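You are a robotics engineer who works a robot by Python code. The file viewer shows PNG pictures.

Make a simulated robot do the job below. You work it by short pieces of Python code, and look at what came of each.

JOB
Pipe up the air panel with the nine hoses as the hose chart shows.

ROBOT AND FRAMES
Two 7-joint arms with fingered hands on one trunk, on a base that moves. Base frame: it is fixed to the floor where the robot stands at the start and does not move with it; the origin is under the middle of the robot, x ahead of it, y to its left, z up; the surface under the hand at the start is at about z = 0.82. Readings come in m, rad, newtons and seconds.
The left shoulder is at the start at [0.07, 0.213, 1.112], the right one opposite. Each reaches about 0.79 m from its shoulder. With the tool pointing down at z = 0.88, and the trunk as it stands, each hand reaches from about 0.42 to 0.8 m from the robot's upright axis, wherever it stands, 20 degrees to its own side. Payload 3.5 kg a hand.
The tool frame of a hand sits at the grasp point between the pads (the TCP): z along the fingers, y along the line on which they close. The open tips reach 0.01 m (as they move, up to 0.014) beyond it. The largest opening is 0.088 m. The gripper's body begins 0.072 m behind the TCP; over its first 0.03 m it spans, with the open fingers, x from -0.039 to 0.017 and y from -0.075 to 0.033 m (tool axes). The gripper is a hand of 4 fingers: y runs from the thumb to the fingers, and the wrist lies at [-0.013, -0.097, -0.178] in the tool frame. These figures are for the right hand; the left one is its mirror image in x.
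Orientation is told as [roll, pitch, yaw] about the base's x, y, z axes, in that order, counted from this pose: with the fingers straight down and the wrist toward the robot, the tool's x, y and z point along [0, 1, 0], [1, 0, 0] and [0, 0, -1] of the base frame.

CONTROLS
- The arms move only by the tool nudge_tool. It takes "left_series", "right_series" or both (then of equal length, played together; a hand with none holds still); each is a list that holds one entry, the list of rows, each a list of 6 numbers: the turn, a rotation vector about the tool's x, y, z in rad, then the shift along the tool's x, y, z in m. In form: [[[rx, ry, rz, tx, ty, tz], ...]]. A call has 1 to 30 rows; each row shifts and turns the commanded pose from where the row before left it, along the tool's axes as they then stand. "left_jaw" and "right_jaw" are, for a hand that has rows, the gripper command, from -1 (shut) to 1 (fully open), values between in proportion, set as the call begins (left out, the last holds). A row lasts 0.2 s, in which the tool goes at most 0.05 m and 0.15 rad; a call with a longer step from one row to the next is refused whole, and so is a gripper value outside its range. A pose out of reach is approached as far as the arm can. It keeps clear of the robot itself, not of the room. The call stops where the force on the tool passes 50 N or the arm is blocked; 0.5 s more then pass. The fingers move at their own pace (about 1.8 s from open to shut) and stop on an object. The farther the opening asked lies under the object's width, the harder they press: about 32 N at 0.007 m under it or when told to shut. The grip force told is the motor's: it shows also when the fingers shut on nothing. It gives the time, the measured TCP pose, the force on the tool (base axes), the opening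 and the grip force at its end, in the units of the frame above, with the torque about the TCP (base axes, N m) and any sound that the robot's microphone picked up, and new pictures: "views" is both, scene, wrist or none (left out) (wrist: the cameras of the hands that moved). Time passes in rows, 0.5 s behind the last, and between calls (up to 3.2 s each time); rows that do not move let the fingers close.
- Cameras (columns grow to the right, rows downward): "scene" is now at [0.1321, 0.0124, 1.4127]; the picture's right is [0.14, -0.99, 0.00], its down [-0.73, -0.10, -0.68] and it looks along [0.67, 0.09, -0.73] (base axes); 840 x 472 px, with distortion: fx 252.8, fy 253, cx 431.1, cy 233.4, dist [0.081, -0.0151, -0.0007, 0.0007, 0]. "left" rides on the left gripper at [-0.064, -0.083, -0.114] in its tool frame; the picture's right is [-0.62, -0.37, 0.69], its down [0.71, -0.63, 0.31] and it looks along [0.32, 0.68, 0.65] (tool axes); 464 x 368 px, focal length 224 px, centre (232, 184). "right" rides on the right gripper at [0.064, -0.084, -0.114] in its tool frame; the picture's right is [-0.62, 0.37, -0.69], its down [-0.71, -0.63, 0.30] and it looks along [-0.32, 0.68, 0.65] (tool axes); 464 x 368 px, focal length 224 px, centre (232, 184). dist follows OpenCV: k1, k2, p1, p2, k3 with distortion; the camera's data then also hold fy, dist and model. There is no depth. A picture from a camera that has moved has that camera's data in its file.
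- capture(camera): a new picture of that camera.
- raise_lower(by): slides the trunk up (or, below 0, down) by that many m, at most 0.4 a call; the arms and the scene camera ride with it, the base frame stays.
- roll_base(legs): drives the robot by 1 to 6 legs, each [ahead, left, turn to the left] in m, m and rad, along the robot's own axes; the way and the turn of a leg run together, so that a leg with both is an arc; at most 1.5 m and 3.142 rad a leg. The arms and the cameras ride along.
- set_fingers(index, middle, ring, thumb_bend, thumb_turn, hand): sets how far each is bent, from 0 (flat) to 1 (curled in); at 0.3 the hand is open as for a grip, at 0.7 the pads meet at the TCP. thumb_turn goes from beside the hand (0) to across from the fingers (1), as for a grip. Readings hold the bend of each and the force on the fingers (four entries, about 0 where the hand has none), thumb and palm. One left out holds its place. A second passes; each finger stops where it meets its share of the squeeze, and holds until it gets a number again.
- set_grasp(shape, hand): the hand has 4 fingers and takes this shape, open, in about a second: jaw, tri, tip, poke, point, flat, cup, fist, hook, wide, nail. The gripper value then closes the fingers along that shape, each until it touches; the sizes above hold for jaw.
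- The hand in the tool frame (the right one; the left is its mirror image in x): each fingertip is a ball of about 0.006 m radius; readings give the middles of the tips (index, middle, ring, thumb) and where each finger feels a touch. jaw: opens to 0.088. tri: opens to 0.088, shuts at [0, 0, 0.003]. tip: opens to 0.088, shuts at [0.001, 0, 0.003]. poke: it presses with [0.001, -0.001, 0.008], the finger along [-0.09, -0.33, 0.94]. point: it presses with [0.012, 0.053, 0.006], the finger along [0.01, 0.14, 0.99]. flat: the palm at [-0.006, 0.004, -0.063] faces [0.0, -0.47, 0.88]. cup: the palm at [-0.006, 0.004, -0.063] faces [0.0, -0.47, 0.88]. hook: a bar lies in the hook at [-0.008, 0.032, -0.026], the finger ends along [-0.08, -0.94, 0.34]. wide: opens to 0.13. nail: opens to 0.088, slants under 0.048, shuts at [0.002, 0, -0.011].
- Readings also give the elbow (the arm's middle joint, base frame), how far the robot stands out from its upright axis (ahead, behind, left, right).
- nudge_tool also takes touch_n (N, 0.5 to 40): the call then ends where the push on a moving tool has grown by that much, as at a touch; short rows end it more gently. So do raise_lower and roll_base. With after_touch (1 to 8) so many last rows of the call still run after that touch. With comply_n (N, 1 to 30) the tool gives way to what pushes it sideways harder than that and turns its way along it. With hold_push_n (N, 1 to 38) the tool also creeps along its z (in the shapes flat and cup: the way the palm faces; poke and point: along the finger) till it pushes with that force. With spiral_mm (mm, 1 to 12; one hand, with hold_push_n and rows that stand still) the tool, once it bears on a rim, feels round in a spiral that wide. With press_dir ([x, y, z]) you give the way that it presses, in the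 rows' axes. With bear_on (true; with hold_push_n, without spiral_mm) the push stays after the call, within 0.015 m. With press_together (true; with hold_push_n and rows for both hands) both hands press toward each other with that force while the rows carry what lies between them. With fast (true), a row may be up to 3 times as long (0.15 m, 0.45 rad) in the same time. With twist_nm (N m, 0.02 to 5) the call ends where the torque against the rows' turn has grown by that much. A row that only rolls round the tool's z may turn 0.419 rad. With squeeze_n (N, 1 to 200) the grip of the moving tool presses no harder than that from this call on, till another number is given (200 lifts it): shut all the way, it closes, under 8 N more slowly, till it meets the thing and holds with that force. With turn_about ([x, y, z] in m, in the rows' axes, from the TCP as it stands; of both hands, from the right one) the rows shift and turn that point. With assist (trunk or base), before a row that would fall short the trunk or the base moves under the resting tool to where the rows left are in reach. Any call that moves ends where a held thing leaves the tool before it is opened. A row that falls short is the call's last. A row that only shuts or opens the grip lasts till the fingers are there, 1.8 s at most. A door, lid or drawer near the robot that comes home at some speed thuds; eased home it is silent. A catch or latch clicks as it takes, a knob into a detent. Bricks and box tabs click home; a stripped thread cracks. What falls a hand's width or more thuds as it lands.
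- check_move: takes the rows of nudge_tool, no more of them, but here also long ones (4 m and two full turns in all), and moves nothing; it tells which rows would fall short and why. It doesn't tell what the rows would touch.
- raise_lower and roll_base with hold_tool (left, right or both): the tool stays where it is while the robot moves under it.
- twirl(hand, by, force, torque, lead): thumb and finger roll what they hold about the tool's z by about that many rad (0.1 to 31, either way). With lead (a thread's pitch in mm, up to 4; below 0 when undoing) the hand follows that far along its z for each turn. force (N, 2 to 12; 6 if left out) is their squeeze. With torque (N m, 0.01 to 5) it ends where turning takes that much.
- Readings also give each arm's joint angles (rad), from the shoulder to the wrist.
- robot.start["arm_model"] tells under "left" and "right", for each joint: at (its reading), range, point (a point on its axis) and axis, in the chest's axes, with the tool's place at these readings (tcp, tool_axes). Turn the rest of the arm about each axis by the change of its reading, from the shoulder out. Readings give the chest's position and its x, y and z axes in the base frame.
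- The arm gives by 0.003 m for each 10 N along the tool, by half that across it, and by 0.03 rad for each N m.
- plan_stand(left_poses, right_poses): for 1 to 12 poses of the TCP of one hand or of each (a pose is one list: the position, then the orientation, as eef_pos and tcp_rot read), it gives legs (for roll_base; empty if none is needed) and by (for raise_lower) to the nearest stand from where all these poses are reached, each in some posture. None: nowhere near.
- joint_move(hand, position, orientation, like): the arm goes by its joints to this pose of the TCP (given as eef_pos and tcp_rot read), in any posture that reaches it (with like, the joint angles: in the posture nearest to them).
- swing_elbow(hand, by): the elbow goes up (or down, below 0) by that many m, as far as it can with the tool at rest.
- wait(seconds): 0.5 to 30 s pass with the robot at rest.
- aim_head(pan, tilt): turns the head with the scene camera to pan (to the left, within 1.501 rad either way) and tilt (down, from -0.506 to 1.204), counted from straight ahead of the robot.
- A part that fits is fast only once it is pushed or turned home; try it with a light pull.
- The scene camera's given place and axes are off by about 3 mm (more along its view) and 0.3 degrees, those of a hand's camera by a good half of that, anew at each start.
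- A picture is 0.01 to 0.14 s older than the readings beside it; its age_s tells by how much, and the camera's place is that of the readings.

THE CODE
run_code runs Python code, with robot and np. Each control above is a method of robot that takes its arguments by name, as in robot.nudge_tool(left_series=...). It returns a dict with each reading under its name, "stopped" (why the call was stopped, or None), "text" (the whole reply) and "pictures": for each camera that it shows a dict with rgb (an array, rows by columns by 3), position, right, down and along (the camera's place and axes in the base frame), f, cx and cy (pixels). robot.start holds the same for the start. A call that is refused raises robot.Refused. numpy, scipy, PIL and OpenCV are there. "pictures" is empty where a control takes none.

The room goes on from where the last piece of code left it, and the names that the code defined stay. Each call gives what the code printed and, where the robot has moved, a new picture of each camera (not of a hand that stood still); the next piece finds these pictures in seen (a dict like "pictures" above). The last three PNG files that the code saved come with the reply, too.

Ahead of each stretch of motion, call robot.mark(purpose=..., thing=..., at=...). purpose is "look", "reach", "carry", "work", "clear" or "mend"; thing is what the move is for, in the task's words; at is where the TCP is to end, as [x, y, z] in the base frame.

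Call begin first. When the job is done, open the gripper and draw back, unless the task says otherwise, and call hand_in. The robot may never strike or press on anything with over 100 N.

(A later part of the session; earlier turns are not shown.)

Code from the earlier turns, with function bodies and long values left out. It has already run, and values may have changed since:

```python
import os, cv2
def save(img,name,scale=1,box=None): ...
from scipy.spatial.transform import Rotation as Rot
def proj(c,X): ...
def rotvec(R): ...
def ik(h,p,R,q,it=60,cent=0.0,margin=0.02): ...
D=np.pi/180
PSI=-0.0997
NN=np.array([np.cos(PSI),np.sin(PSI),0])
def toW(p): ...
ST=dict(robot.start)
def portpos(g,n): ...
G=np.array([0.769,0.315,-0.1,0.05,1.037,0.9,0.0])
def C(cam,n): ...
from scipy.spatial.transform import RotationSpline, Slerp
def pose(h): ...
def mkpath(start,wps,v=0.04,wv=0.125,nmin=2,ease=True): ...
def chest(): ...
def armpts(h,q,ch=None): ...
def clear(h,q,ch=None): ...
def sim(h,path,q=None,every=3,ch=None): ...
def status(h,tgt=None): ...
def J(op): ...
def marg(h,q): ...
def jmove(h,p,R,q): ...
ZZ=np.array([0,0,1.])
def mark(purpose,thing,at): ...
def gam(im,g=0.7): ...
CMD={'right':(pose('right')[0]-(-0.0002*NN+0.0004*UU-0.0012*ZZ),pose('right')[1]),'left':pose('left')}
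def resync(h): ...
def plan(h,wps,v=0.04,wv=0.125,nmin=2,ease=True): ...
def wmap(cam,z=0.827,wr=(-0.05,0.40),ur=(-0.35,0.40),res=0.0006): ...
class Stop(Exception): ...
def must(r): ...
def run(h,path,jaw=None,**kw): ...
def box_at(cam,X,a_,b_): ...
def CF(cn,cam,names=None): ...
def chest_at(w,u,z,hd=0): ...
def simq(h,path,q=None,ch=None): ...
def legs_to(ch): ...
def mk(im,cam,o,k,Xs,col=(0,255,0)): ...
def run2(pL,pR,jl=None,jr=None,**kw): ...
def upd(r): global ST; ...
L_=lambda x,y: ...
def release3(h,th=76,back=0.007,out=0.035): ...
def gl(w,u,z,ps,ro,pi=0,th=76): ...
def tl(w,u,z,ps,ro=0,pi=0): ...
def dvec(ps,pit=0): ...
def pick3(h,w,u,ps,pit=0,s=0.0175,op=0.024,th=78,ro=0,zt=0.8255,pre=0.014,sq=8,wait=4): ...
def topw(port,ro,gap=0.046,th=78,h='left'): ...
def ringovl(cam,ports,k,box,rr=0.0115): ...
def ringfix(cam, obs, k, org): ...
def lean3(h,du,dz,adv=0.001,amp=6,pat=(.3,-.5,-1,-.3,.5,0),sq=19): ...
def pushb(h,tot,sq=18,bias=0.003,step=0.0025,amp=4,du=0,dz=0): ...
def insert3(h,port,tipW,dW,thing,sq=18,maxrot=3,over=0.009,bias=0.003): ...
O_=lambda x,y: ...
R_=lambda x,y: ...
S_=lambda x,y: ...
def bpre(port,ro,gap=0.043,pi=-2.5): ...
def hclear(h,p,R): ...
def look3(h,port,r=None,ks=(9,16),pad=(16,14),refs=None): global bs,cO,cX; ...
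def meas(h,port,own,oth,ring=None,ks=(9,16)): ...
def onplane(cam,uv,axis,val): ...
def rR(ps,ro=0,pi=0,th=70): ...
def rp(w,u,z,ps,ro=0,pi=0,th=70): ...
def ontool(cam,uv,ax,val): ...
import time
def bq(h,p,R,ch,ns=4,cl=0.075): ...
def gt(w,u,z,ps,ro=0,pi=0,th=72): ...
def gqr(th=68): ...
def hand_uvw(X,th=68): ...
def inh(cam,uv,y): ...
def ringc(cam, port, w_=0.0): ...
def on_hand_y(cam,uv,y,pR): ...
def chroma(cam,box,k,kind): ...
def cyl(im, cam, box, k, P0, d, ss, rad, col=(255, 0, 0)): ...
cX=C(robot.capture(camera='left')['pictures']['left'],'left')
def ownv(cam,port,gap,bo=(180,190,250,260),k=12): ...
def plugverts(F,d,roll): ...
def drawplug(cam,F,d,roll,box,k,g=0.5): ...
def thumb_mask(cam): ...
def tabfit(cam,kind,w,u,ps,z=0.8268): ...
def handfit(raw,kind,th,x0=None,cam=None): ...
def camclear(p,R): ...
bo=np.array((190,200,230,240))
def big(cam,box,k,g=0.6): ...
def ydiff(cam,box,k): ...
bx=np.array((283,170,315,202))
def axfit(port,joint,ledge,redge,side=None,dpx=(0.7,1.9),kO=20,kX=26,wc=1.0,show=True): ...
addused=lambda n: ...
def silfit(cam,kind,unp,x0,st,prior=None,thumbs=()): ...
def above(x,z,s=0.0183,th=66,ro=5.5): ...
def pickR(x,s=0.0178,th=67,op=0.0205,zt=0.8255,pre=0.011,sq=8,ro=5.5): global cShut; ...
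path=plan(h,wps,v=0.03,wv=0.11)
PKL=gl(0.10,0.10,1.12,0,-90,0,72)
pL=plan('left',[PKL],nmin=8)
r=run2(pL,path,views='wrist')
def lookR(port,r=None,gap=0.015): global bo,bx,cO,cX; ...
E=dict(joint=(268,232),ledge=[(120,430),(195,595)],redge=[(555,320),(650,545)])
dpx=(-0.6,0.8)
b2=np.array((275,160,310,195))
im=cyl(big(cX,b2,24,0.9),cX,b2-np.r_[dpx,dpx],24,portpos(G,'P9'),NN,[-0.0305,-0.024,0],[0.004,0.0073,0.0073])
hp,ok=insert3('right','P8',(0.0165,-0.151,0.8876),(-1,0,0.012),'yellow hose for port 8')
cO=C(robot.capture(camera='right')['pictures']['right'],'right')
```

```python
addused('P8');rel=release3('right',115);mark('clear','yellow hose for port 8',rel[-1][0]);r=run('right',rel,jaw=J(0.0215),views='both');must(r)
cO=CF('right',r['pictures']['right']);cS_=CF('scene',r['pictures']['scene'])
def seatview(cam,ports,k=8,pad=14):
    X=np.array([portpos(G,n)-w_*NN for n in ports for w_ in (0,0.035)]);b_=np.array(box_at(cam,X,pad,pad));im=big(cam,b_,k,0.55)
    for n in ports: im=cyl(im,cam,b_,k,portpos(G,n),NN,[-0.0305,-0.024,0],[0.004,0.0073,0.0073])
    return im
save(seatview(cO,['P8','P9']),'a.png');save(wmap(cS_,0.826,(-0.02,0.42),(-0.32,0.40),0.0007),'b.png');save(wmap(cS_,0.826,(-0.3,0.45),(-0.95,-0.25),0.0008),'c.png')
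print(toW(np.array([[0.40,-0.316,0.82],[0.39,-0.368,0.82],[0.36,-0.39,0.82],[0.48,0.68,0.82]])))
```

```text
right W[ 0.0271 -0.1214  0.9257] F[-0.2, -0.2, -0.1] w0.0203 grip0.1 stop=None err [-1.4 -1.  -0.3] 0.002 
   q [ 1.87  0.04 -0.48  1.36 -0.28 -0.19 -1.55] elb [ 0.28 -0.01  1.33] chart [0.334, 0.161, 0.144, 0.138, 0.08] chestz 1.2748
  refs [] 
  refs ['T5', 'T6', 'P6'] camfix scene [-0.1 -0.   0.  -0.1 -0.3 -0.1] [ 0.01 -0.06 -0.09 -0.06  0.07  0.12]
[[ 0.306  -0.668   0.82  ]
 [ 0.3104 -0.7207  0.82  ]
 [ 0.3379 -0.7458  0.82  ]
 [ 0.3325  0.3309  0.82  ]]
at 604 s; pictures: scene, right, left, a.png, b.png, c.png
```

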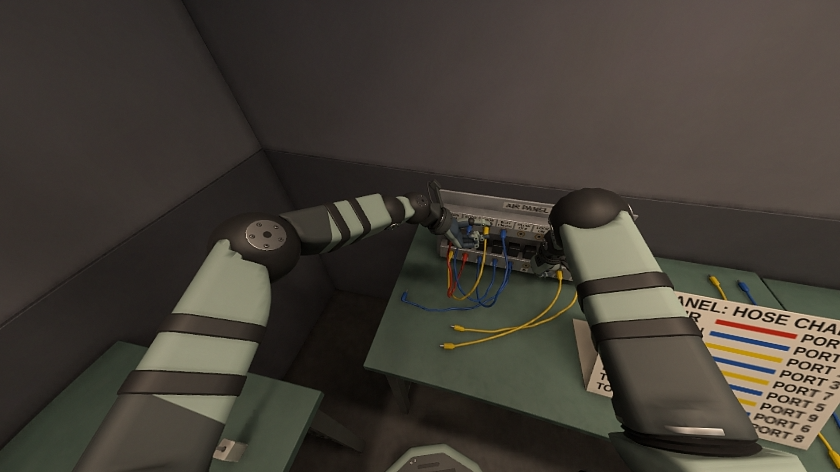

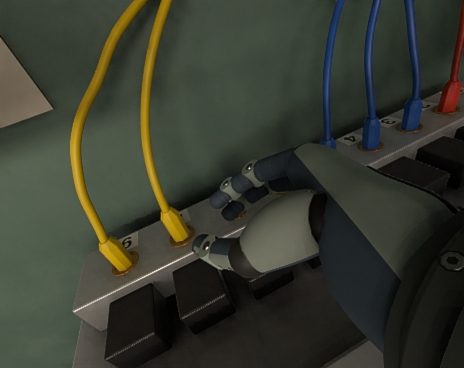

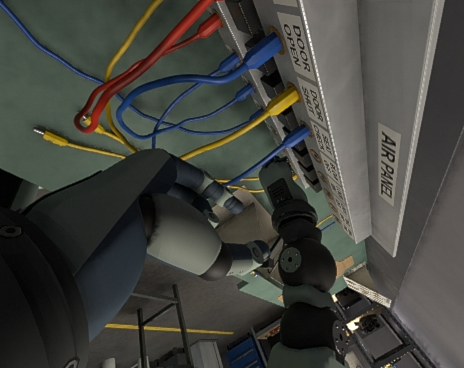

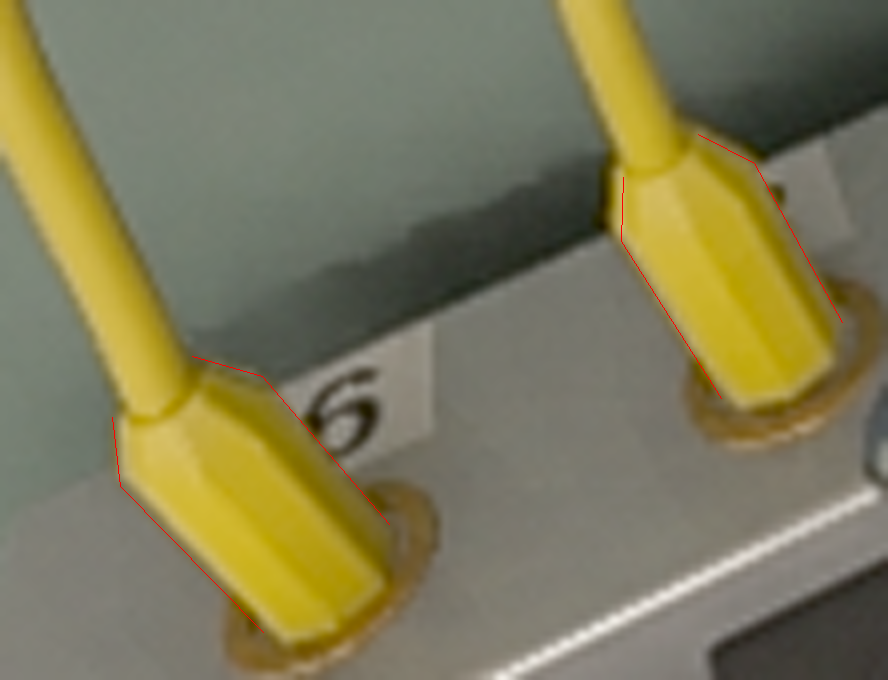

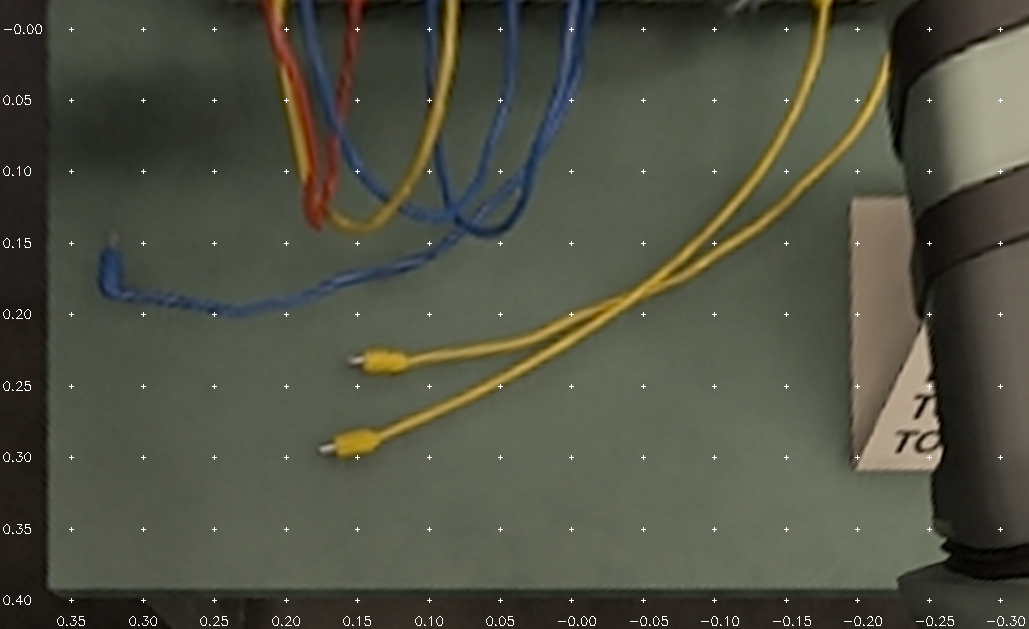

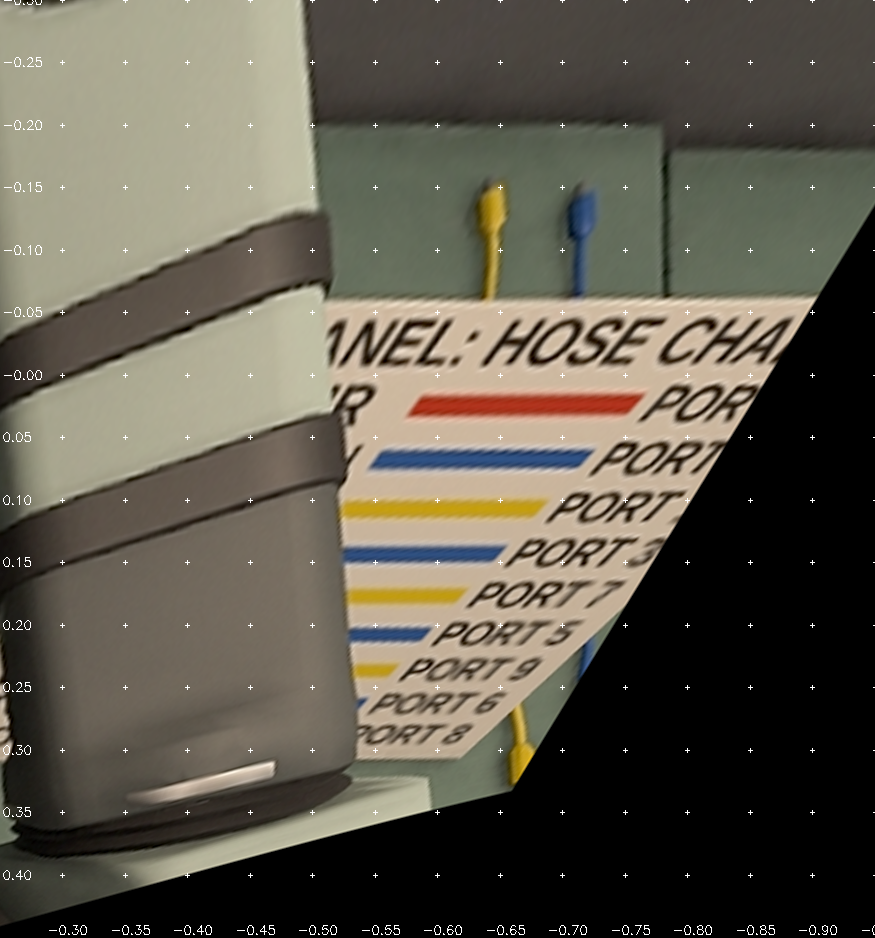

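```python
t0=time.time()
for cz in (1.275,1.2,1.12):
  for st in [(0.67,-0.55,45),(0.67,-0.65,35),(0.67,-0.65,45),(0.67,-0.65,55),(0.67,-0.75,45),(0.67,-0.6,65)]:
    ch=chest_at(st[0],st[1],cz,st[2]*D);print(cz,st,[(lambda r:r and (r[0].tolist(),r[1],r[2]))(bq('right',*rp(-0.125,u,0.829,0,6,0,67),ch,ns=4,cl=0.07)) for u in (-0.643,-0.717)])
print(time.time()-t0,{k:v for k,v in ST.items() if 'out' in k or 'stand' in k})
```

```text
1.275 (0.67, -0.55, 45) [None, None]
1.275 (0.67, -0.65, 35) [None, None]
1.275 (0.67, -0.65, 45) [None, None]
1.275 (0.67, -0.65, 55) [None, None]
1.275 (0.67, -0.75, 45) [None, None]
1.275 (0.67, -0.6, 65) [None, None]
1.2 (0.67, -0.55, 45) [([1.06, 1.11, 1.29, 0.46, -0.05, -0.92, -2.2], 0.43, 0.124), None]
1.2 (0.67, -0.65, 35) [None, None]
1.2 (0.67, -0.65, 45) [([0.96, 0.42, -1.81, 0.64, 0.0, 1.33, 1.01], 0.6, 0.09), ([1.12, 1.11, 1.26, 0.55, -0.0, -0.84, -2.22], 0.52, 0.218)]
1.2 (0.67, -0.65, 55) [([1.07, 1.32, 1.29, 0.8, -0.05, -0.65, -2.14], 0.77, 0.184), ([0.66, 1.37, 1.76, 0.68, 0.03, -0.82, -2.3], 0.64, 0.216)]
1.2 (0.67, -0.75, 45) [([1.02, 0.34, -1.94, 0.49, 0.01, 1.12, 1.15], 0.46, 0.15), ([0.98, 0.38, -1.84, 0.63, -0.02, 1.29, 1.01], 0.6, 0.175)]
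1.2 (0.67, -0.6, 65) [([2.52, 1.75, -0.04, 0.74, 0.1, -0.81, -2.38], 0.44, 0.144), ([0.37, 1.07, -1.06, 0.32, 0.01, 1.44, 0.79], 0.28, 0.101)]
1.12 (0.67, -0.55, 45) [([1.71, 1.28, 0.69, 0.83, -0.02, -0.82, -2.12], 0.79, 0.155), ([1.43, 1.32, 0.95, 0.58, -0.03, -1.04, -2.19], 0.55, 0.17)]
1.12 (0.67, -0.65, 35) [([1.56, 0.81, 0.84, 0.68, 0.01, -0.72, -1.98], 0.65, 0.192), ([1.55, 0.94, 0.87, 0.67, 0.03, -0.82, -2.09], 0.63, 0.238)]
1.12 (0.67, -0.65, 45) [([1.73, 1.13, 0.69, 0.92, -0.0, -0.63, -2.01], 0.89, 0.2), ([1.74, 1.25, 0.65, 0.87, -0.03, -0.76, -2.08], 0.83, 0.243)]
1.12 (0.67, -0.65, 55) [([2.08, 1.21, -0.17, 0.95, -0.61, -0.54, -1.56], 0.86, 0.181), ([2.1, 1.36, -0.18, 0.82, -0.68, -0.7, -1.6], 0.79, 0.211)]
1.12 (0.67, -0.75, 45) [([1.65, 0.91, 0.75, 0.84, 0.01, -0.54, -1.88], 0.8, 0.223), ([1.72, 1.08, 0.68, 0.92, -0.02, -0.6, -1.96], 0.88, 0.278)]
1.12 (0.67, -0.6, 65) [([0.4, 1.71, 1.58, 0.91, -0.58, -0.72, -1.71], 0.85, 0.146), ([1.45, 1.8, 0.94, 0.77, -0.02, -0.98, -2.24], 0.74, 0.172)]
4.507418870925903 {'stands out': [0.652, 0.265, 0.276, 0.447], "right joints allow a turn about the tool's z of": [2.793, -1.396], "left joints allow a turn about the tool's z of": [2.269, -0.524]}
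at 604 s; pictures: none, as the robot has not moved
```

```python
S3=chest_at(0.76,0.09,1.275,18*D);S2=chest_at(0.675,-0.62,1.275,50*D);S2l=chest_at(0.675,-0.62,1.16,50*D)
for n,a in [('P7',(0.048,-0.097,0.892,0,-36,0,65)),('P7in',(0.014,-0.097,0.892,0,-36,0,65)),('P6',(0.048,-0.048,0.892,0,-20,0,65))]:
    print(n,simq('right',mkpath(pose('right'),[rp(*a)]),None,S3))
print('left',simq('left',[pose('left')]*3,None,S3))
for z in (1.40,1.28):
  for a in [(-30,0,0),(-30,0,40),(-30,30,40),(-60,0,20),(-60,20,40),(0,0,40),(0,20,50),(0,-20,50)]:
    p,R=rp(0.33,0.03,z,a[0],a[1],a[2],67);print(z,a,'wrist',np.round(toW(p+R@[-0.013,-0.097,-0.178]),2),bq('right',p,R,S3))
```

```text
P7 (array([ 1.6584,  0.1779, -0.3444,  0.9076, -0.3556, -0.3643, -1.4753]), 0.56, 0.12, 0.0)
P7in (array([ 1.4641,  0.2638, -0.232 ,  0.4594, -0.3415, -0.6158, -1.4582]), 0.42, 0.113, 0.0)
P6 (array([ 1.6477,  0.2829, -0.1929,  0.8675, -0.5061, -0.3401, -1.4556]), 0.56, 0.102, 0.0)
left (array([ 1.501 , -0.3451,  0.8909,  0.1111,  0.003 , -1.1403,  1.7257]), 0.06, 0.484, 0.005)
1.4 (-30, 0, 0) wrist [ 0.43 -0.02  1.57] (array([ 2.95,  0.74,  1.24,  1.91,  1.36, -0.55, -1.18]), 0.02, 0.517)
1.4 (-30, 0, 40) wrist [0.51 0.02 1.49] None
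1.4 (-30, 30, 40) wrist [ 0.51 -0.06  1.44] None
1.4 (-60, 0, 20) wrist [0.47 0.08 1.54] None
1.4 (-60, 20, 40) wrist [0.52 0.07 1.46] None
1.4 (0, 0, 40) wrist [ 0.48 -0.07  1.49] (array([ 2.7 ,  1.09,  1.71,  2.4 ,  1.3 , -0.15, -1.65]), 0.12, 0.478)
1.4 (0, 20, 50) wrist [ 0.47 -0.12  1.44] None
1.4 (0, -20, 50) wrist [ 0.52 -0.    1.48] (array([ 2.95,  0.72,  1.45,  2.45,  1.45, -0.06, -1.45]), 0.02, 0.517)
1.28 (-30, 0, 0) wrist [ 0.43 -0.02  1.45] (array([ 2.73,  0.92,  1.31,  2.34,  1.28, -0.27, -0.93]), 0.17, 0.488)
1.28 (-30, 0, 40) wrist [0.51 0.02 1.37] None
1.28 (-30, 30, 40) wrist [ 0.51 -0.06  1.32] None
1.28 (-60, 0, 20) wrist [0.47 0.08 1.42] (array([ 2.95,  0.23,  1.03,  2.34,  1.34, -0.26, -0.31]), 0.02, 0.517)
1.28 (-60, 20, 40) wrist [0.52 0.07 1.34] None
1.28 (0, 0, 40) wrist [ 0.48 -0.07  1.37] None
1.28 (0, 20, 50) wrist [ 0.47 -0.12  1.32] None
1.28 (0, -20, 50) wrist [ 0.52 -0.    1.36] None
at 604 s; pictures: none, as the robot has not moved
```

```python
CZ=1.165
S3=chest_at(0.715,0.09,CZ,15*D);S2=chest_at(0.675,-0.62,CZ,48*D)
for n,a in [('P7',(0.048,-0.097,0.892,0,-36,0,65)),('P7in',(0.014,-0.097,0.892,0,-36,0,65)),('P6',(0.048,-0.048,0.892,0,-20,0,65))]:
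    print(n,simq('right',mkpath(pose('right'),[rp(*a)]),None,S3))
print('left',simq('left',[pose('left')]*3,None,S3))
for z in (1.40,1.28):
  for a in [(-30,0,0),(-30,0,30),(-30,25,30),(-60,0,0),(-60,20,20),(0,0,30),(0,20,30),(0,30,10)]:
    p,R=rp(0.325,0.03,z,a[0],a[1],a[2],67);print(z,a,'wrist',np.round(toW(p+R@[-0.013,-0.097,-0.178]),2),bq('right',p,R,S3))
for u in (-0.643,-0.717): print(bq('right',*rp(-0.125,u,0.829,0,6,0,67),S2))
```

```text
P7 (array([ 2.0567,  0.0167, -0.4082,  1.3706, -0.3946, -0.3242, -1.5202]), 0.38, 0.121, 0.0)
P7in (array([ 1.9677,  0.073 , -0.3832,  1.1444, -0.3904, -0.4462, -1.4929]), 0.4, 0.122, 0.0)
P6 (array([ 2.0711,  0.1447, -0.2934,  1.3539, -0.5239, -0.2893, -1.4917]), 0.39, 0.104, 0.0)
left (array([ 1.9871,  0.0713,  0.9285,  1.0366, -0.0205, -0.8036,  1.9046]), 0.47, 0.484, 0.0)
1.4 (-30, 0, 0) wrist [ 0.42 -0.02  1.57] None
1.4 (-30, 0, 30) wrist [0.49 0.01 1.52] None
1.4 (-30, 25, 30) wrist [ 0.5  -0.05  1.47] (array([ 2.95,  0.84,  1.68,  2.11,  1.41, -0.15, -1.23]), 0.02, 0.431)
1.4 (-60, 0, 0) wrist [0.44 0.03 1.57] None
1.4 (-60, 20, 20) wrist [0.5  0.04 1.5 ] None
1.4 (0, 0, 30) wrist [ 0.46 -0.07  1.52] (array([ 2.95,  0.8 ,  1.58,  1.83,  1.36, -0.52, -1.8 ]), 0.02, 0.432)
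1.4 (0, 20, 30) wrist [ 0.44 -0.12  1.48] (array([ 2.62,  1.06,  1.94,  1.99,  1.2 , -0.43, -1.7 ]), 0.27, 0.382)
1.4 (0, 30, 10) wrist [ 0.4  -0.14  1.49] (array([ 2.54,  1.09,  1.93,  1.87,  1.11, -0.58, -1.48]), 0.35, 0.367)
1.28 (-30, 0, 0) wrist [ 0.42 -0.02  1.45] (array([ 2.94,  0.74,  1.36,  2.03,  1.34, -0.58, -1.05]), 0.03, 0.432)
1.28 (-30, 0, 30) wrist [0.49 0.01 1.4 ] None
1.28 (-30, 25, 30) wrist [ 0.5  -0.05  1.35] None
1.28 (-60, 0, 0) wrist [0.44 0.03 1.45] None
1.28 (-60, 20, 20) wrist [0.5  0.04 1.38] None
1.28 (0, 0, 30) wrist [ 0.46 -0.07  1.4 ] (array([ 2.72,  1.02,  1.74,  2.36,  1.28, -0.33, -1.51]), 0.15, 0.398)
1.28 (0, 20, 30) wrist [ 0.44 -0.12  1.36] (array([ 2.06,  1.29,  2.36,  2.46,  1.12, -0.27, -1.58]), 0.06, 0.325)
1.28 (0, 30, 10) wrist [ 0.4  -0.14  1.37] (array([ 1.99,  1.36,  2.29,  2.32,  0.95, -0.42, -1.42]), 0.19, 0.326)
(array([ 1.36,  1.22,  1.07,  0.77,  0.05, -0.71, -2.18]), 0.74, 0.177)
(array([ 1.21,  1.28,  1.16,  0.64, -0.03, -0.89, -2.19]), 0.6, 0.208)
at 604 s; pictures: none, as the robot has not moved
```

```python
CZ=1.18;HD=46
S2=chest_at(0.675,-0.63,CZ,HD*D);S3=chest_at(0.75,-0.12,CZ,HD*D);S1l=(chest()[0]*[1,1,0]+CZ*ZZ,chest()[1])
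def rideto(pR,c0,c1): Q=c1[1]@c0[1].T;return (c1[0]+Q@(pR[0]-c0[0]),Q@pR[1])
def chain(h,start,q,ch,wps,every=3,v=0.045):
    path=mkpath(start,wps,v=v,wv=0.13);print('  rows',len(path),'hand clear',min(hclear(h,*x)[0] for x in path));q=sim(h,path,q=q,every=every,ch=ch);return path[-1],q
qp=bq('right',*rp(-0.125,-0.643,0.829,0,6,0,67),S2,ns=6)[0];print(qp)
print('lift');e,q=chain('right',rp(-0.125,-0.643,0.829,0,6,0,67),qp,S2,[rp(-0.08,-0.66,0.93,0,5,15,67),rp(0.05,-0.69,1.2,0,0,45,67),rp(0.08,-0.67,1.45,5,0,62,67),rp(0.08,-0.6,1.58,10,0,68,67)],every=4)
e=rideto(e,S2,S3);print('ride to',toW(e[0]))
print('lay');e,q=chain('right',e,q,S3,[rp(0.22,0.03,1.5,25,0,65,67),rp(0.32,0.12,1.30,35,0,55,67),rp(0.28,0.03,1.17,15,-10,35,67),rp(0.18,-0.06,1.02,0,-25,15,66),rp(0.09,-0.09,0.92,0,-34,3,66),rp(0.048,-0.097,0.892,0,-36,0,65),rp(0.014,-0.097,0.892,0,-36,0,65)])
```

```text
[ 1.28  1.11  1.15  0.69  0.06 -0.72 -2.19]
lift
  rows 20 hand clear 0.078
3 [ 1.87  1.73  1.18  1.66  0.5  -0.09 -2.63] e0.000 m0.37 elb [ 0.27 -0.95  1.16] chart [0.319, 0.216, 0.189, 0.185, 0.18]
7 [ 2.01  2.    1.65  2.2   0.94  0.15 -2.57] e0.000 m0.31 elb [ 0.33 -0.99  1.14] chart [0.338, 0.28, 0.216, 0.144, 0.156]
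11 [ 2.11  1.74  2.21  2.21  1.42  0.09 -2.43] e0.000 m0.05 elb [ 0.29 -0.96  1.18] chart [0.329, 0.362, 0.325, 0.234, 0.238]
15 [ 2.95  1.29  1.59  1.77  1.45  0.1  -2.61] e0.021 m0.02 elb [ 0.26 -0.91  1.29] chart [0.328, 0.368, 0.443, 0.396, 0.353]
19 [ 2.92  0.92  1.56  1.26  1.34  0.06 -2.82] e0.000 m0.04 elb [ 0.29 -0.85  1.38] chart [0.339, 0.396, 0.524, 0.5, 0.439]
ride to [ 0.1576 -0.0898  1.5803]
lay
  rows 25 hand clear 0.08
2 [ 2.77  0.97  1.64  1.58  1.23  0.04 -2.57] e0.000 m0.20 elb [ 0.34 -0.33  1.36] chart [0.329, 0.331, 0.498, 0.482, 0.411]
5 [ 2.62  1.01  1.67  1.96  1.13  0.11 -2.26] e0.000 m0.34 elb [ 0.32 -0.32  1.34] chart [0.303, 0.303, 0.453, 0.444, 0.374]
8 [ 2.48  1.    1.63  2.3   1.04  0.28 -1.99] e0.000 m0.22 elb [ 0.3  -0.3   1.33] chart [0.284, 0.284, 0.409, 0.405, 0.346]
11 [ 2.49  0.92  1.53  2.47  1.29  0.32 -1.56] e0.000 m0.05 elb [ 0.31 -0.28  1.34] chart [0.298, 0.298, 0.383, 0.353, 0.321]
14 [ 2.54  0.94  1.31  2.49  1.45  0.23 -1.3 ] e0.018 m0.02 elb [ 0.31 -0.29  1.34] chart [0.297, 0.297, 0.339, 0.256, 0.283]
17 [ 2.39  1.1   1.07  2.37  1.43  0.31 -1.46] e0.000 m0.03 elb [ 0.29 -0.31  1.29] chart [0.241, 0.241, 0.245, 0.157, 0.199]
20 [ 2.14  1.14  0.94  1.92  1.22  0.28 -1.88] e0.000 m0.25 elb [ 0.27 -0.31  1.24] chart [0.198, 0.167, 0.145, 0.119, 0.106]
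23 [ 1.88  0.94  0.87  1.27  0.99 -0.02 -2.25] e0.000 m0.47 elb [ 0.26 -0.24  1.22] chart [0.171, 0.111, 0.133, 0.136, 0.096]
24 [ 1.86  0.91  0.86  1.16  0.97 -0.07 -2.29] e0.000 m0.49 elb [ 0.26 -0.23  1.22] chart [0.168, 0.112, 0.14, 0.143, 0.105]
at 604 s; pictures: none, as the robot has not moved
```

```python
CZ=1.18;HD=44
S2=chest_at(0.675,-0.635,CZ,HD*D);S3=chest_at(0.81,-0.11,CZ,HD*D)
def quick(h,start,q,ch,wps):
    path=mkpath(start,wps,v=0.09,wv=0.26,ease=False);o,Rc=ch;mm=9;ee=0;cc=9
    for p,R in path:
        q,e,_=ik(h,Rc.T@(p-o),Rc.T@R,q,12);mm=min(mm,marg(h,q));ee=max(ee,e)
    return path[-1],q,mm-20*ee,sum(np.linalg.norm(rotvec(a_[1].T@b_[1])) for a_,b_ in zip([start]+wps[:-1],wps))
qp=np.array([1.36,1.15,1.07,0.69,0.05,-0.71,-2.18]);st0=rp(-0.125,-0.643,0.829,0,6,0,67)
LP=[(-0.10,-0.655,0.93),(-0.05,-0.675,1.18),(-0.045,-0.67,1.44)];DP=[(0.2,-0.06,1.42),(0.32,0.12,1.29),(0.28,0.03,1.17),(0.18,-0.06,1.02),(0.09,-0.09,0.92)]
END=[rp(0.048,-0.097,0.892,0,-36,0,65),rp(0.014,-0.097,0.892,0,-36,0,65)]
A0=np.array([[0,5,10],[0,0,30],[0,0,45],[10,0,45],[20,0,40],[15,-10,30],[0,-25,15],[0,-34,3]],float)
def score(A):
    e,q,m1,r1=quick('right',st0,qp,S2,[rp(*P,*a,67) for P,a in zip(LP,A[:3])]);e=rideto(e,S2,S3)
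    e,q,m2,r2=quick('right',e,q,S3,[rp(*P,*a,67) for P,a in zip(DP,A[3:])]+END)
    return min(m1,.4)+min(m2,.4)-0.06*(r1+r2)-0.01*np.maximum(0,40-A[2:5,2]).sum()-2*max(0,0.1-min(clear('right',q,S3)[:3])),m1,m2
rng=np.random.default_rng(1);best=score(A0);A=A0.copy();print(best);t0=time.time()
while time.time()-t0<60:
    B=A.copy();i=rng.integers(7);j=min(7,i+rng.integers(1,4));B[i:j]+=rng.normal(0,6,3);s=score(B)
    if s[0]>best[0]: best,A=s,B
print(best,np.round(A))
e,q=chain('right',st0,qp,S2,[rp(*P,*a,67) for P,a in zip(LP,A[:3])],every=4);e=rideto(e,S2,S3);print('ride to',toW(e[0]))
e,q=chain('right',e,q,S3,[rp(*P,*a,67) for P,a in zip(DP,A[3:])]+END)
```

```text
(np.float64(-0.1130891382401254), np.float64(0.0669923306079756), np.float64(-0.04357813253045914))
(np.float64(0.6154754190741212), np.float64(0.40404117002899587), np.float64(0.40285352906188354)) [[  0.   8.   6.]
 [ -5.  25.  28.]
 [-13.  50.  41.]
 [ -4.  45.  43.]
 [ 30.  12.  40.]
 [ 24.   6.  12.]
 [ 18.  -3.   8.]
 [  0. -34.   3.]]
  rows 15 hand clear 0.155
3 [ 2.03  1.53  1.    1.38  0.49 -0.38 -2.48] e0.000 m0.52 elb [ 0.25 -0.93  1.18] chart [0.312, 0.241, 0.233, 0.224, 0.197]
7 [ 2.31  1.77  1.34  1.68  0.8  -0.25 -2.57] e0.000 m0.43 elb [ 0.29 -0.97  1.15] chart [0.333, 0.309, 0.273, 0.222, 0.191]
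11 [ 2.46  1.6   1.55  1.49  0.85 -0.36 -2.55] e0.000 m0.45 elb [ 0.26 -0.95  1.2 ] chart [0.328, 0.355, 0.367, 0.329, 0.274]
14 [ 2.52  1.43  1.61  1.27  0.83 -0.43 -2.57] e0.000 m0.43 elb [ 0.25 -0.92  1.24] chart [0.323, 0.352, 0.421, 0.403, 0.333]
ride to [ 0.0921 -0.146   1.4411]
  rows 26 hand clear 0.059
2 [ 2.52  1.51  1.64  1.72  0.79 -0.26 -2.34] e0.000 m0.45 elb [ 0.39 -0.41  1.22] chart [0.272, 0.272, 0.359, 0.35, 0.291]
5 [ 2.47  1.39  1.61  1.98  0.79 -0.12 -2.17] e0.000 m0.49 elb [ 0.38 -0.39  1.24] chart [0.276, 0.276, 0.375, 0.366, 0.316]
8 [ 2.37  1.17  1.53  2.09  0.76  0.   -2.1 ] e0.000 m0.42 elb [ 0.36 -0.34  1.28] chart [0.285, 0.285, 0.385, 0.384, 0.34]
11 [ 2.35  1.24  1.47  2.1   0.93 -0.16 -2.  ] e0.000 m0.42 elb [ 0.36 -0.35  1.27] chart [0.274, 0.274, 0.338, 0.322, 0.295]
14 [ 2.29  1.42  1.36  2.06  1.06 -0.23 -2.13] e0.000 m0.41 elb [ 0.37 -0.38  1.22] chart [0.257, 0.257, 0.245, 0.211, 0.211]
17 [ 2.14  1.51  1.22  1.88  0.98 -0.15 -2.41] e0.000 m0.48 elb [ 0.38 -0.4   1.2 ] chart [0.249, 0.191, 0.138, 0.104, 0.109]
20 [ 2.02  1.24  1.11  1.64  1.05  0.03 -2.33] e0.000 m0.42 elb [ 0.34 -0.33  1.22] chart [0.233, 0.157, 0.113, 0.095, 0.081]
23 [ 1.79  0.88  0.99  1.07  1.01 -0.06 -2.38] e0.000 m0.45 elb [ 0.32 -0.23  1.21] chart [0.206, 0.126, 0.124, 0.124, 0.083]
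25 [ 1.63  0.61  0.86  0.46  0.95 -0.42 -2.55] e0.000 m0.42 elb [ 0.32 -0.15  1.18] chart [0.199, 0.132, 0.142, 0.143, 0.105]
at 604 s; pictures: none, as the robot has not moved
```

```python
AOPT=A.copy();S3=chest_at(0.795,-0.11,CZ,HD*D)
o0,R0c=chest();c1h=(o0,R0c);S2h=(S2[0]*[1,1,0]+o0[2]*ZZ,S2[1]);dzT=o0[2]-CZ
tr2=rp(0.07,-0.68,1.17,0,20,15,67);tr1=rideto(tr2,S2,c1h);print('travel pose at S1',toW(tr1[0]))
wR=[rp(0.065,-0.11,1.0,-5,-30,3,66),rp(0.12,-0.125,1.14,-15,-5,8,67),tr1]
e,q=chain('right',CMD['right'],np.array(ST['right_joint angles']),c1h,wR)
e,q=chain('right',tr2,q,S2,[rp(-0.06,-0.66,0.98,0,10,5,67),rp(-0.118,-0.643,0.86,0,6,0,67),rp(-0.125,-0.643,0.829,0,6,0,67)],every=2)
wL=[gl(0.2,0.22,1.16,0,-85,0,72),gl(0.33,0.36,1.19,10,-75,0,72)]
e,q=chain('left',CMD['left'],np.array(ST['left_joint angles']),c1h,wL)
fr=Slerp([0,1],Rot.from_matrix([R0c,S2[1]]))
for t in (0,.25,.5,.75,1):
    ch=(S1l[0]+(S2[0]-S1l[0])*t,fr(t).as_matrix());a_=rideto(e,c1h,ch);b_=rideto(tr1,c1h,ch);print(t,'L',np.round(toW(a_[0]),2),hclear('left',*a_),'R',np.round(toW(b_[0]),2),hclear('right',*b_))
print(legs_to(S2h),ST['robot x, y, heading'])
```

```text
travel pose at S1 [ 0.1636 -0.199   1.2647]
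  rows 11 hand clear 0.062
2 [ 2.21  0.13 -0.5   1.71 -0.46 -0.08 -1.57] e0.000 m0.53 elb [ 0.31 -0.05  1.43] chart [0.398, 0.195, 0.146, 0.106, 0.074]
5 [ 2.66  0.27 -0.67  2.   -0.67 -0.11 -1.64] e0.000 m0.31 elb [ 0.39 -0.12  1.51] chart [0.45, 0.28, 0.219, 0.095, 0.148]
8 [ 2.95  0.32 -1.06  2.08 -1.08 -0.21 -1.64] e0.000 m0.02 elb [ 0.46 -0.17  1.54] chart [0.459, 0.353, 0.3, 0.147, 0.227]
10 [ 2.95  0.35 -1.25  2.02 -1.34 -0.23 -1.57] e0.000 m0.02 elb [ 0.46 -0.19  1.53] chart [0.459, 0.372, 0.325, 0.181, 0.252]
  rows 11 hand clear 0.117
1 [ 2.8   0.47 -1.14  1.87 -1.27 -0.18 -1.55] e0.000 m0.16 elb [ 0.3  -0.79  1.41] chart [0.345, 0.312, 0.256, 0.141, 0.174]
3 [ 2.6   0.61 -0.96  1.65 -1.16 -0.15 -1.49] e0.000 m0.31 elb [ 0.25 -0.79  1.37] chart [0.317, 0.277, 0.229, 0.172, 0.162]
5 [ 2.34  0.74 -0.73  1.37 -1.05 -0.17 -1.39] e0.000 m0.42 elb [ 0.21 -0.78  1.31] chart [0.275, 0.243, 0.223, 0.206, 0.178]
7 [ 1.95  0.86 -0.38  0.97 -0.96 -0.28 -1.27] e0.000 m0.51 elb [ 0.19 -0.78  1.22] chart [0.217, 0.202, 0.24, 0.24, 0.217]
9 [ 1.3   0.91  0.39  0.36 -0.82 -0.63 -1.26] e0.000 m0.33 elb [ 0.19 -0.78  1.1 ] chart [0.168, 0.166, 0.257, 0.27, 0.261]
10 [ 1.22  0.9   0.63  0.33 -0.67 -0.73 -1.44] e0.000 m0.30 elb [ 0.2  -0.78  1.09] chart [0.164, 0.162, 0.253, 0.277, 0.269]
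  rows 10 hand clear 0.32
2 [ 2.04  0.27  0.79  1.52 -0.07 -0.56  1.74] e0.000 m0.67 elb [0.46 0.46 1.39] chart [0.764, 0.622, 0.568, 0.383, 0.524]
5 [ 2.35  0.56  0.61  1.89  0.02 -0.54  1.65] e0.000 m0.62 elb [0.55 0.52 1.44] chart [0.765, 0.721, 0.667, 0.484, 0.617]
8 [ 2.73  0.8   0.36  2.15  0.22 -0.56  1.53] e0.000 m0.24 elb [0.66 0.55 1.46] chart [0.765, 0.806, 0.758, 0.583, 0.708]
9 [ 2.78  0.83  0.32  2.17  0.26 -0.57  1.51] e0.000 m0.18 elb [0.67 0.55 1.46] chart [0.765, 0.816, 0.769, 0.596, 0.72]
0 L [0.33 0.36 1.1 ] (0.578, 0.324) R [ 0.16 -0.2   1.17] (0.079, 0.148)
0.25 L [0.36 0.22 1.1 ] (0.451, 0.356) R [ 0.13 -0.32  1.17] (0.081, 0.117)
0.5 L [0.39 0.07 1.1 ] (0.336, 0.386) R [ 0.1  -0.44  1.17] (0.092, 0.093)
0.75 L [ 0.42 -0.08  1.1 ] (0.257, 0.42) R [ 0.08 -0.56  1.17] (0.106, 0.075)
1 L [ 0.46 -0.24  1.1 ] (0.261, 0.456) R [ 0.07 -0.68  1.17] (0.132, 0.06)
[[-0.37339320660635306, -0.6379905167006296, 0.43481872401729016]] [0.0938, 0.4874, 0.228]
at 604 s; pictures: none, as the robot has not moved
```

```python
tr2=rp(0.03,-0.68,1.17,0,25,15,67);tr1=rideto(tr2,S2,c1h);print(toW(tr1[0]))
qb,e_,_=ik('right',R0c.T@(tr1[0]-o0),R0c.T@tr1[1],np.array([2.35,1.45,1.0,1.8,0.7,-0.25,-2.4]),80);print(np.round(qb,2),e_,clear('right',qb,c1h),clear('right',qb,S2))
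wR=[rp(0.06,-0.11,0.99,-3,-32,3,66),rp(0.10,-0.115,1.09,-10,-15,5,67)]
e,qa=chain('right',CMD['right'],np.array(ST['right_joint angles']),c1h,wR)
for t in np.linspace(0,1,9):
    q=qa+(qb-qa)*t;p,R,pts,cam=armpts('right',q);print(np.round(toW(p),3),'elb',np.round(toW(pts[3]),2),[float(x) for x in clear('right',q)],hclear('right',p,R))
e,q=chain('right',tr2,qb,S2,[rp(-0.07,-0.66,0.98,0,12,5,67),rp(-0.118,-0.643,0.86,0,6,0,67),rp(-0.125,-0.643,0.829,0,6,0,67)],every=2)
for t in (0,.25,.5,.75,1):
    ch=(S1l[0]+(S2[0]-S1l[0])*t,fr(t).as_matrix());b_=rideto(tr1,c1h,ch);print(t,'R',np.round(toW(b_[0]),2),hclear('right',*b_),[float(x) for x in clear('right',qb,ch)],np.round(toW(armpts('right',qb,ch)[2][3]),2))
```

```text
[ 0.1274 -0.216   1.2645]
[ 2.64  1.86  1.34  1.83  1.21 -0.29 -2.4 ] 5.210728565382905e-06 [np.float64(0.353), np.float64(0.334), np.float64(0.298), np.float64(0.183), np.float64(0.224)] [np.float64(0.33), np.float64(0.336), np.float64(0.288), np.float64(0.164), np.float64(0.197)]
  rows 6 hand clear 0.064
2 [ 2.21  0.13 -0.5   1.71 -0.47 -0.09 -1.59] e0.000 m0.53 elb [ 0.31 -0.05  1.43] chart [0.398, 0.195, 0.146, 0.105, 0.071]
5 [ 2.53  0.22 -0.61  1.91 -0.62 -0.14 -1.61] e0.000 m0.44 elb [ 0.36 -0.1   1.49] chart [0.439, 0.256, 0.198, 0.096, 0.126]
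[ 0.101 -0.114  1.092] elb [ 0.36 -0.1   1.49] [0.439, 0.256, 0.198, 0.096, 0.126] (0.079, 0.073)
[ 0.1   -0.079  1.066] elb [ 0.35 -0.15  1.48] [0.426, 0.228, 0.176, 0.113, 0.115] (0.081, 0.073)
[ 0.096 -0.044  1.067] elb [ 0.35 -0.2   1.45] [0.411, 0.222, 0.178, 0.138, 0.124] (0.102, 0.071)
[ 0.088 -0.018  1.09 ] elb [ 0.36 -0.25  1.43] [0.398, 0.232, 0.194, 0.164, 0.141] (0.127, 0.065)
[ 0.078 -0.012  1.131] elb [ 0.38 -0.29  1.39] [0.38, 0.253, 0.217, 0.185, 0.157] (0.147, 0.058)
[ 0.072 -0.032  1.179] elb [ 0.4  -0.32  1.35] [0.362, 0.279, 0.24, 0.198, 0.171] (0.162, 0.055)
[ 0.074 -0.076  1.224] elb [ 0.42 -0.34  1.31] [0.351, 0.307, 0.265, 0.2, 0.185] (0.175, 0.06)
[ 0.092 -0.141  1.255] elb [ 0.45 -0.36  1.27] [0.348, 0.321, 0.286, 0.191, 0.205] (0.176, 0.078)
[ 0.127 -0.216  1.265] elb [ 0.48 -0.37  1.22] [0.353, 0.334, 0.298, 0.183, 0.224] (0.172, 0.115)
  rows 10 hand clear 0.139
1 [ 2.57  1.82  1.18  1.71  1.08 -0.28 -2.49] e0.000 m0.38 elb [ 0.29 -0.96  1.13] chart [0.33, 0.308, 0.261, 0.17, 0.178]
3 [ 2.47  1.69  0.9   1.54  0.83 -0.34 -2.52] e0.000 m0.48 elb [ 0.27 -0.95  1.16] chart [0.324, 0.269, 0.237, 0.197, 0.175]
5 [ 2.25  1.43  0.61  1.32  0.37 -0.48 -2.32] e0.000 m0.68 elb [ 0.23 -0.91  1.2 ] chart [0.304, 0.234, 0.231, 0.227, 0.198]
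7 [ 1.71  1.15  0.66  0.95 -0.08 -0.62 -2.  ] e0.000 m0.92 elb [ 0.2  -0.83  1.18] chart [0.236, 0.202, 0.225, 0.255, 0.24]
9 [ 1.35  1.01  0.85  0.62 -0.24 -0.72 -1.89] e0.000 m0.58 elb [ 0.19 -0.8   1.12] chart [0.186, 0.174, 0.236, 0.277, 0.269]
0 R [ 0.13 -0.22  1.17] (0.078, 0.115) [0.306, 0.27, 0.214, 0.09, 0.152] [ 0.48 -0.37  1.12]
0.25 R [ 0.09 -0.34  1.17] (0.096, 0.081) [0.26, 0.233, 0.192, 0.107, 0.122] [ 0.43 -0.52  1.13]
0.5 R [ 0.06 -0.45  1.17] (0.1, 0.055) [0.224, 0.2, 0.182, 0.124, 0.104] [ 0.38 -0.68  1.13]
0.75 R [ 0.04 -0.57  1.17] (0.107, 0.036) [0.261, 0.238, 0.205, 0.139, 0.107] [ 0.33 -0.82  1.13]
1 R [ 0.03 -0.68  1.17] (0.158, 0.019) [0.33, 0.336, 0.288, 0.164, 0.197] [ 0.29 -0.97  1.13]
at 604 s; pictures: none, as the robot has not moved
```

```python
far_y=rp(-0.118,-0.643,0.86,0,6,0,67)
mark('reach','yellow hose for port 7',far_y[0])
pL=plan('left',[gl(0.2,0.22,1.15,0,-85,0,72),gl(0.31,0.34,1.17,10,-78,0,72)]);pR=plan('right',wR,nmin=8);print(len(pL),len(pR))
must(run2(pL,pR))
r=jmove('right',tr1[0],tr1[1],qb);must(r);resync('right')
r=upd(robot.raise_lower(by=round(CZ-ST['chest position'][2],3)));must(r)
for h_ in ('left','right'): resync(h_);status(h_)
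if hclear('right',*pose('right'))[0]<0.06: raise Stop('low')
r=upd(robot.roll_base(legs=legs_to(S2)));print(r['stopped'])
for h_ in ('left','right'): resync(h_);status(h_)
print(toW(chest()[0]),(ST['robot x, y, heading'][2]-PSI)/D)
```

```text
10 8
left W[0.3128 0.3401 1.1698] F[0.6, -0.5, -0.3] w0.0285 grip0.0 stop=None err [ 1.3 -2.  -0.1] 0.006 
   q [ 2.63  0.81  0.4   2.16  0.18 -0.48  1.55] elb [0.65 0.56 1.45] chart [0.767, 0.792, 0.742, 0.566, 0.693] chestz 1.2741
right W[ 0.0999 -0.1115  1.0922] F[-0.4, -0.1, -0.3] w0.0206 grip0.1 stop=None err [-0.8  2.2  0.1] 0.006 
   q [ 2.54  0.24 -0.6   1.92 -0.6  -0.14 -1.62] elb [ 0.36 -0.1   1.49] chart [0.44, 0.256, 0.198, 0.095, 0.126] chestz 1.2741
right W[ 0.1274 -0.2166  1.2656] F[-0.2, 0.5, 0.2] w0.0206 grip0.0 stop=None err [ 0.1 -0.5  1.1] 0.004 
   q [ 2.13  1.86  1.69  1.84  1.01 -0.37 -2.34] elb [ 0.51 -0.37  1.24] chart [0.389, 0.348, 0.299, 0.184, 0.226] chestz 1.2717
left W[0.3137 0.3405 1.0773] F[0.2, 0.5, 0.0] w0.0285 grip0.1 stop=None 
   q [ 2.64  0.79  0.38  2.15  0.16 -0.49  1.56] elb [0.65 0.56 1.36] chart [0.734, 0.768, 0.721, 0.554, 0.674] chestz 1.1809
right W[ 0.1281 -0.217   1.1737] F[-0.6, -0.8, -0.5] w0.0206 grip0.1 stop=None 
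   q [ 2.14  1.86  1.68  1.84  1.01 -0.37 -2.34] elb [ 0.51 -0.37  1.16] chart [0.344, 0.277, 0.219, 0.094, 0.156] chestz 1.1809
None
left W[ 0.4353 -0.249   1.078 ] F[1.4, -0.4, -0.5] w0.0285 grip0.1 stop=None 
   q [ 2.64  0.79  0.38  2.15  0.16 -0.49  1.56] elb [ 0.82 -0.2   1.36] chart [0.584, 0.494, 0.424, 0.24, 0.334] chestz 1.1798
right W[ 0.0273 -0.6722  1.1736] F[0.1, 0.6, 0.4] w0.0206 grip0.0 stop=None 
   q [ 2.14  1.86  1.68  1.85  1.01 -0.37 -2.33] elb [ 0.31 -0.98  1.15] chart [0.337, 0.333, 0.285, 0.165, 0.194] chestz 1.1798
[ 0.6731 -0.6341  1.1798] 44.44445392241898
at 616 s; pictures: scene, right, left
```

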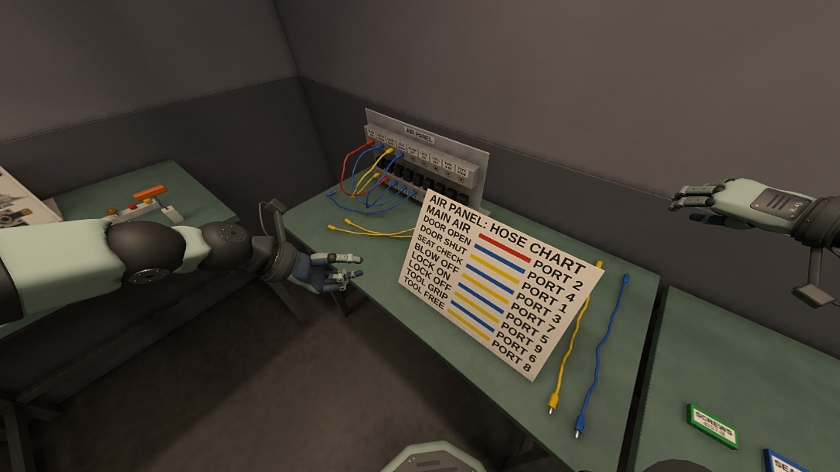

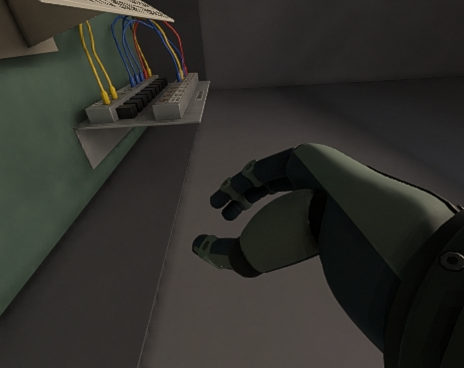

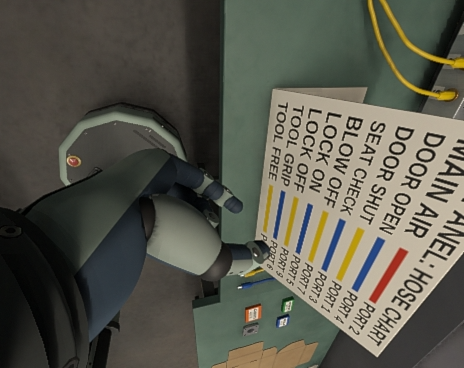

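```python
cS_=CF('scene',seen['scene']);save(wmap(cS_,0.826,(-0.22,0.40),(-0.85,-0.5),0.0007),'b.png')
wps=[rp(-0.07,-0.665,0.98,0,12,5,67),rp(-0.122,-0.644,0.856,0,5.5,0,67)]
path=plan('right',wps);q=sim('right',path,every=3);print(min(hclear('right',*x)[0] for x in path))
r=run('right',path,views='wrist');must(r);cB=C(r['pictures']['right'],'right');save(gam(cB['rgb'],0.7),'c.png',2)
x=tabfit(cB,'yellow',-0.143,-0.643,0)
```

```text
refs ['T5', 'T6', 'T7', 'T8', 'T9'] camfix scene [ 0.  -0.   0.   0.2  0.5  0.2] [ 0.12  0.05  0.01 -0.08 -0.06 -0.01  0.    0.02 -0.05  0.  ]
2 [ 2.02  1.77  1.46  1.67  0.85 -0.36 -2.45] e0.000 m0.56 elb [ 0.29 -0.97  1.16] chart [0.332, 0.287, 0.249, 0.18, 0.173]
5 [ 1.85  1.54  1.2   1.37  0.58 -0.43 -2.46] e0.000 m0.54 elb [ 0.24 -0.92  1.18] chart [0.308, 0.245, 0.237, 0.225, 0.196]
8 [ 1.51  1.2   1.07  0.91  0.22 -0.62 -2.27] e0.000 m0.73 elb [ 0.2  -0.84  1.16] chart [0.232, 0.2, 0.225, 0.261, 0.247]
9 [ 1.45  1.14  1.08  0.82  0.18 -0.66 -2.24] e0.000 m0.76 elb [ 0.19 -0.82  1.15] chart [0.216, 0.19, 0.225, 0.267, 0.255]
0.139
right W[-0.1233 -0.6401  0.8588] F[-0.3, 0.0, -0.3] w0.0206 grip0.1 stop=None err [-2.   3.5  0.3] 0.005 
   q [ 1.45  1.13  1.06  0.8   0.15 -0.68 -2.22] elb [ 0.19 -0.82  1.15] chart [0.212, 0.187, 0.223, 0.266, 0.254] chestz 1.1809
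front face [-0.1422 -0.6415  3.5081  0.0704] cost 16.0
at 618 s; pictures: scene, right, b.png, c.png, a.png
```

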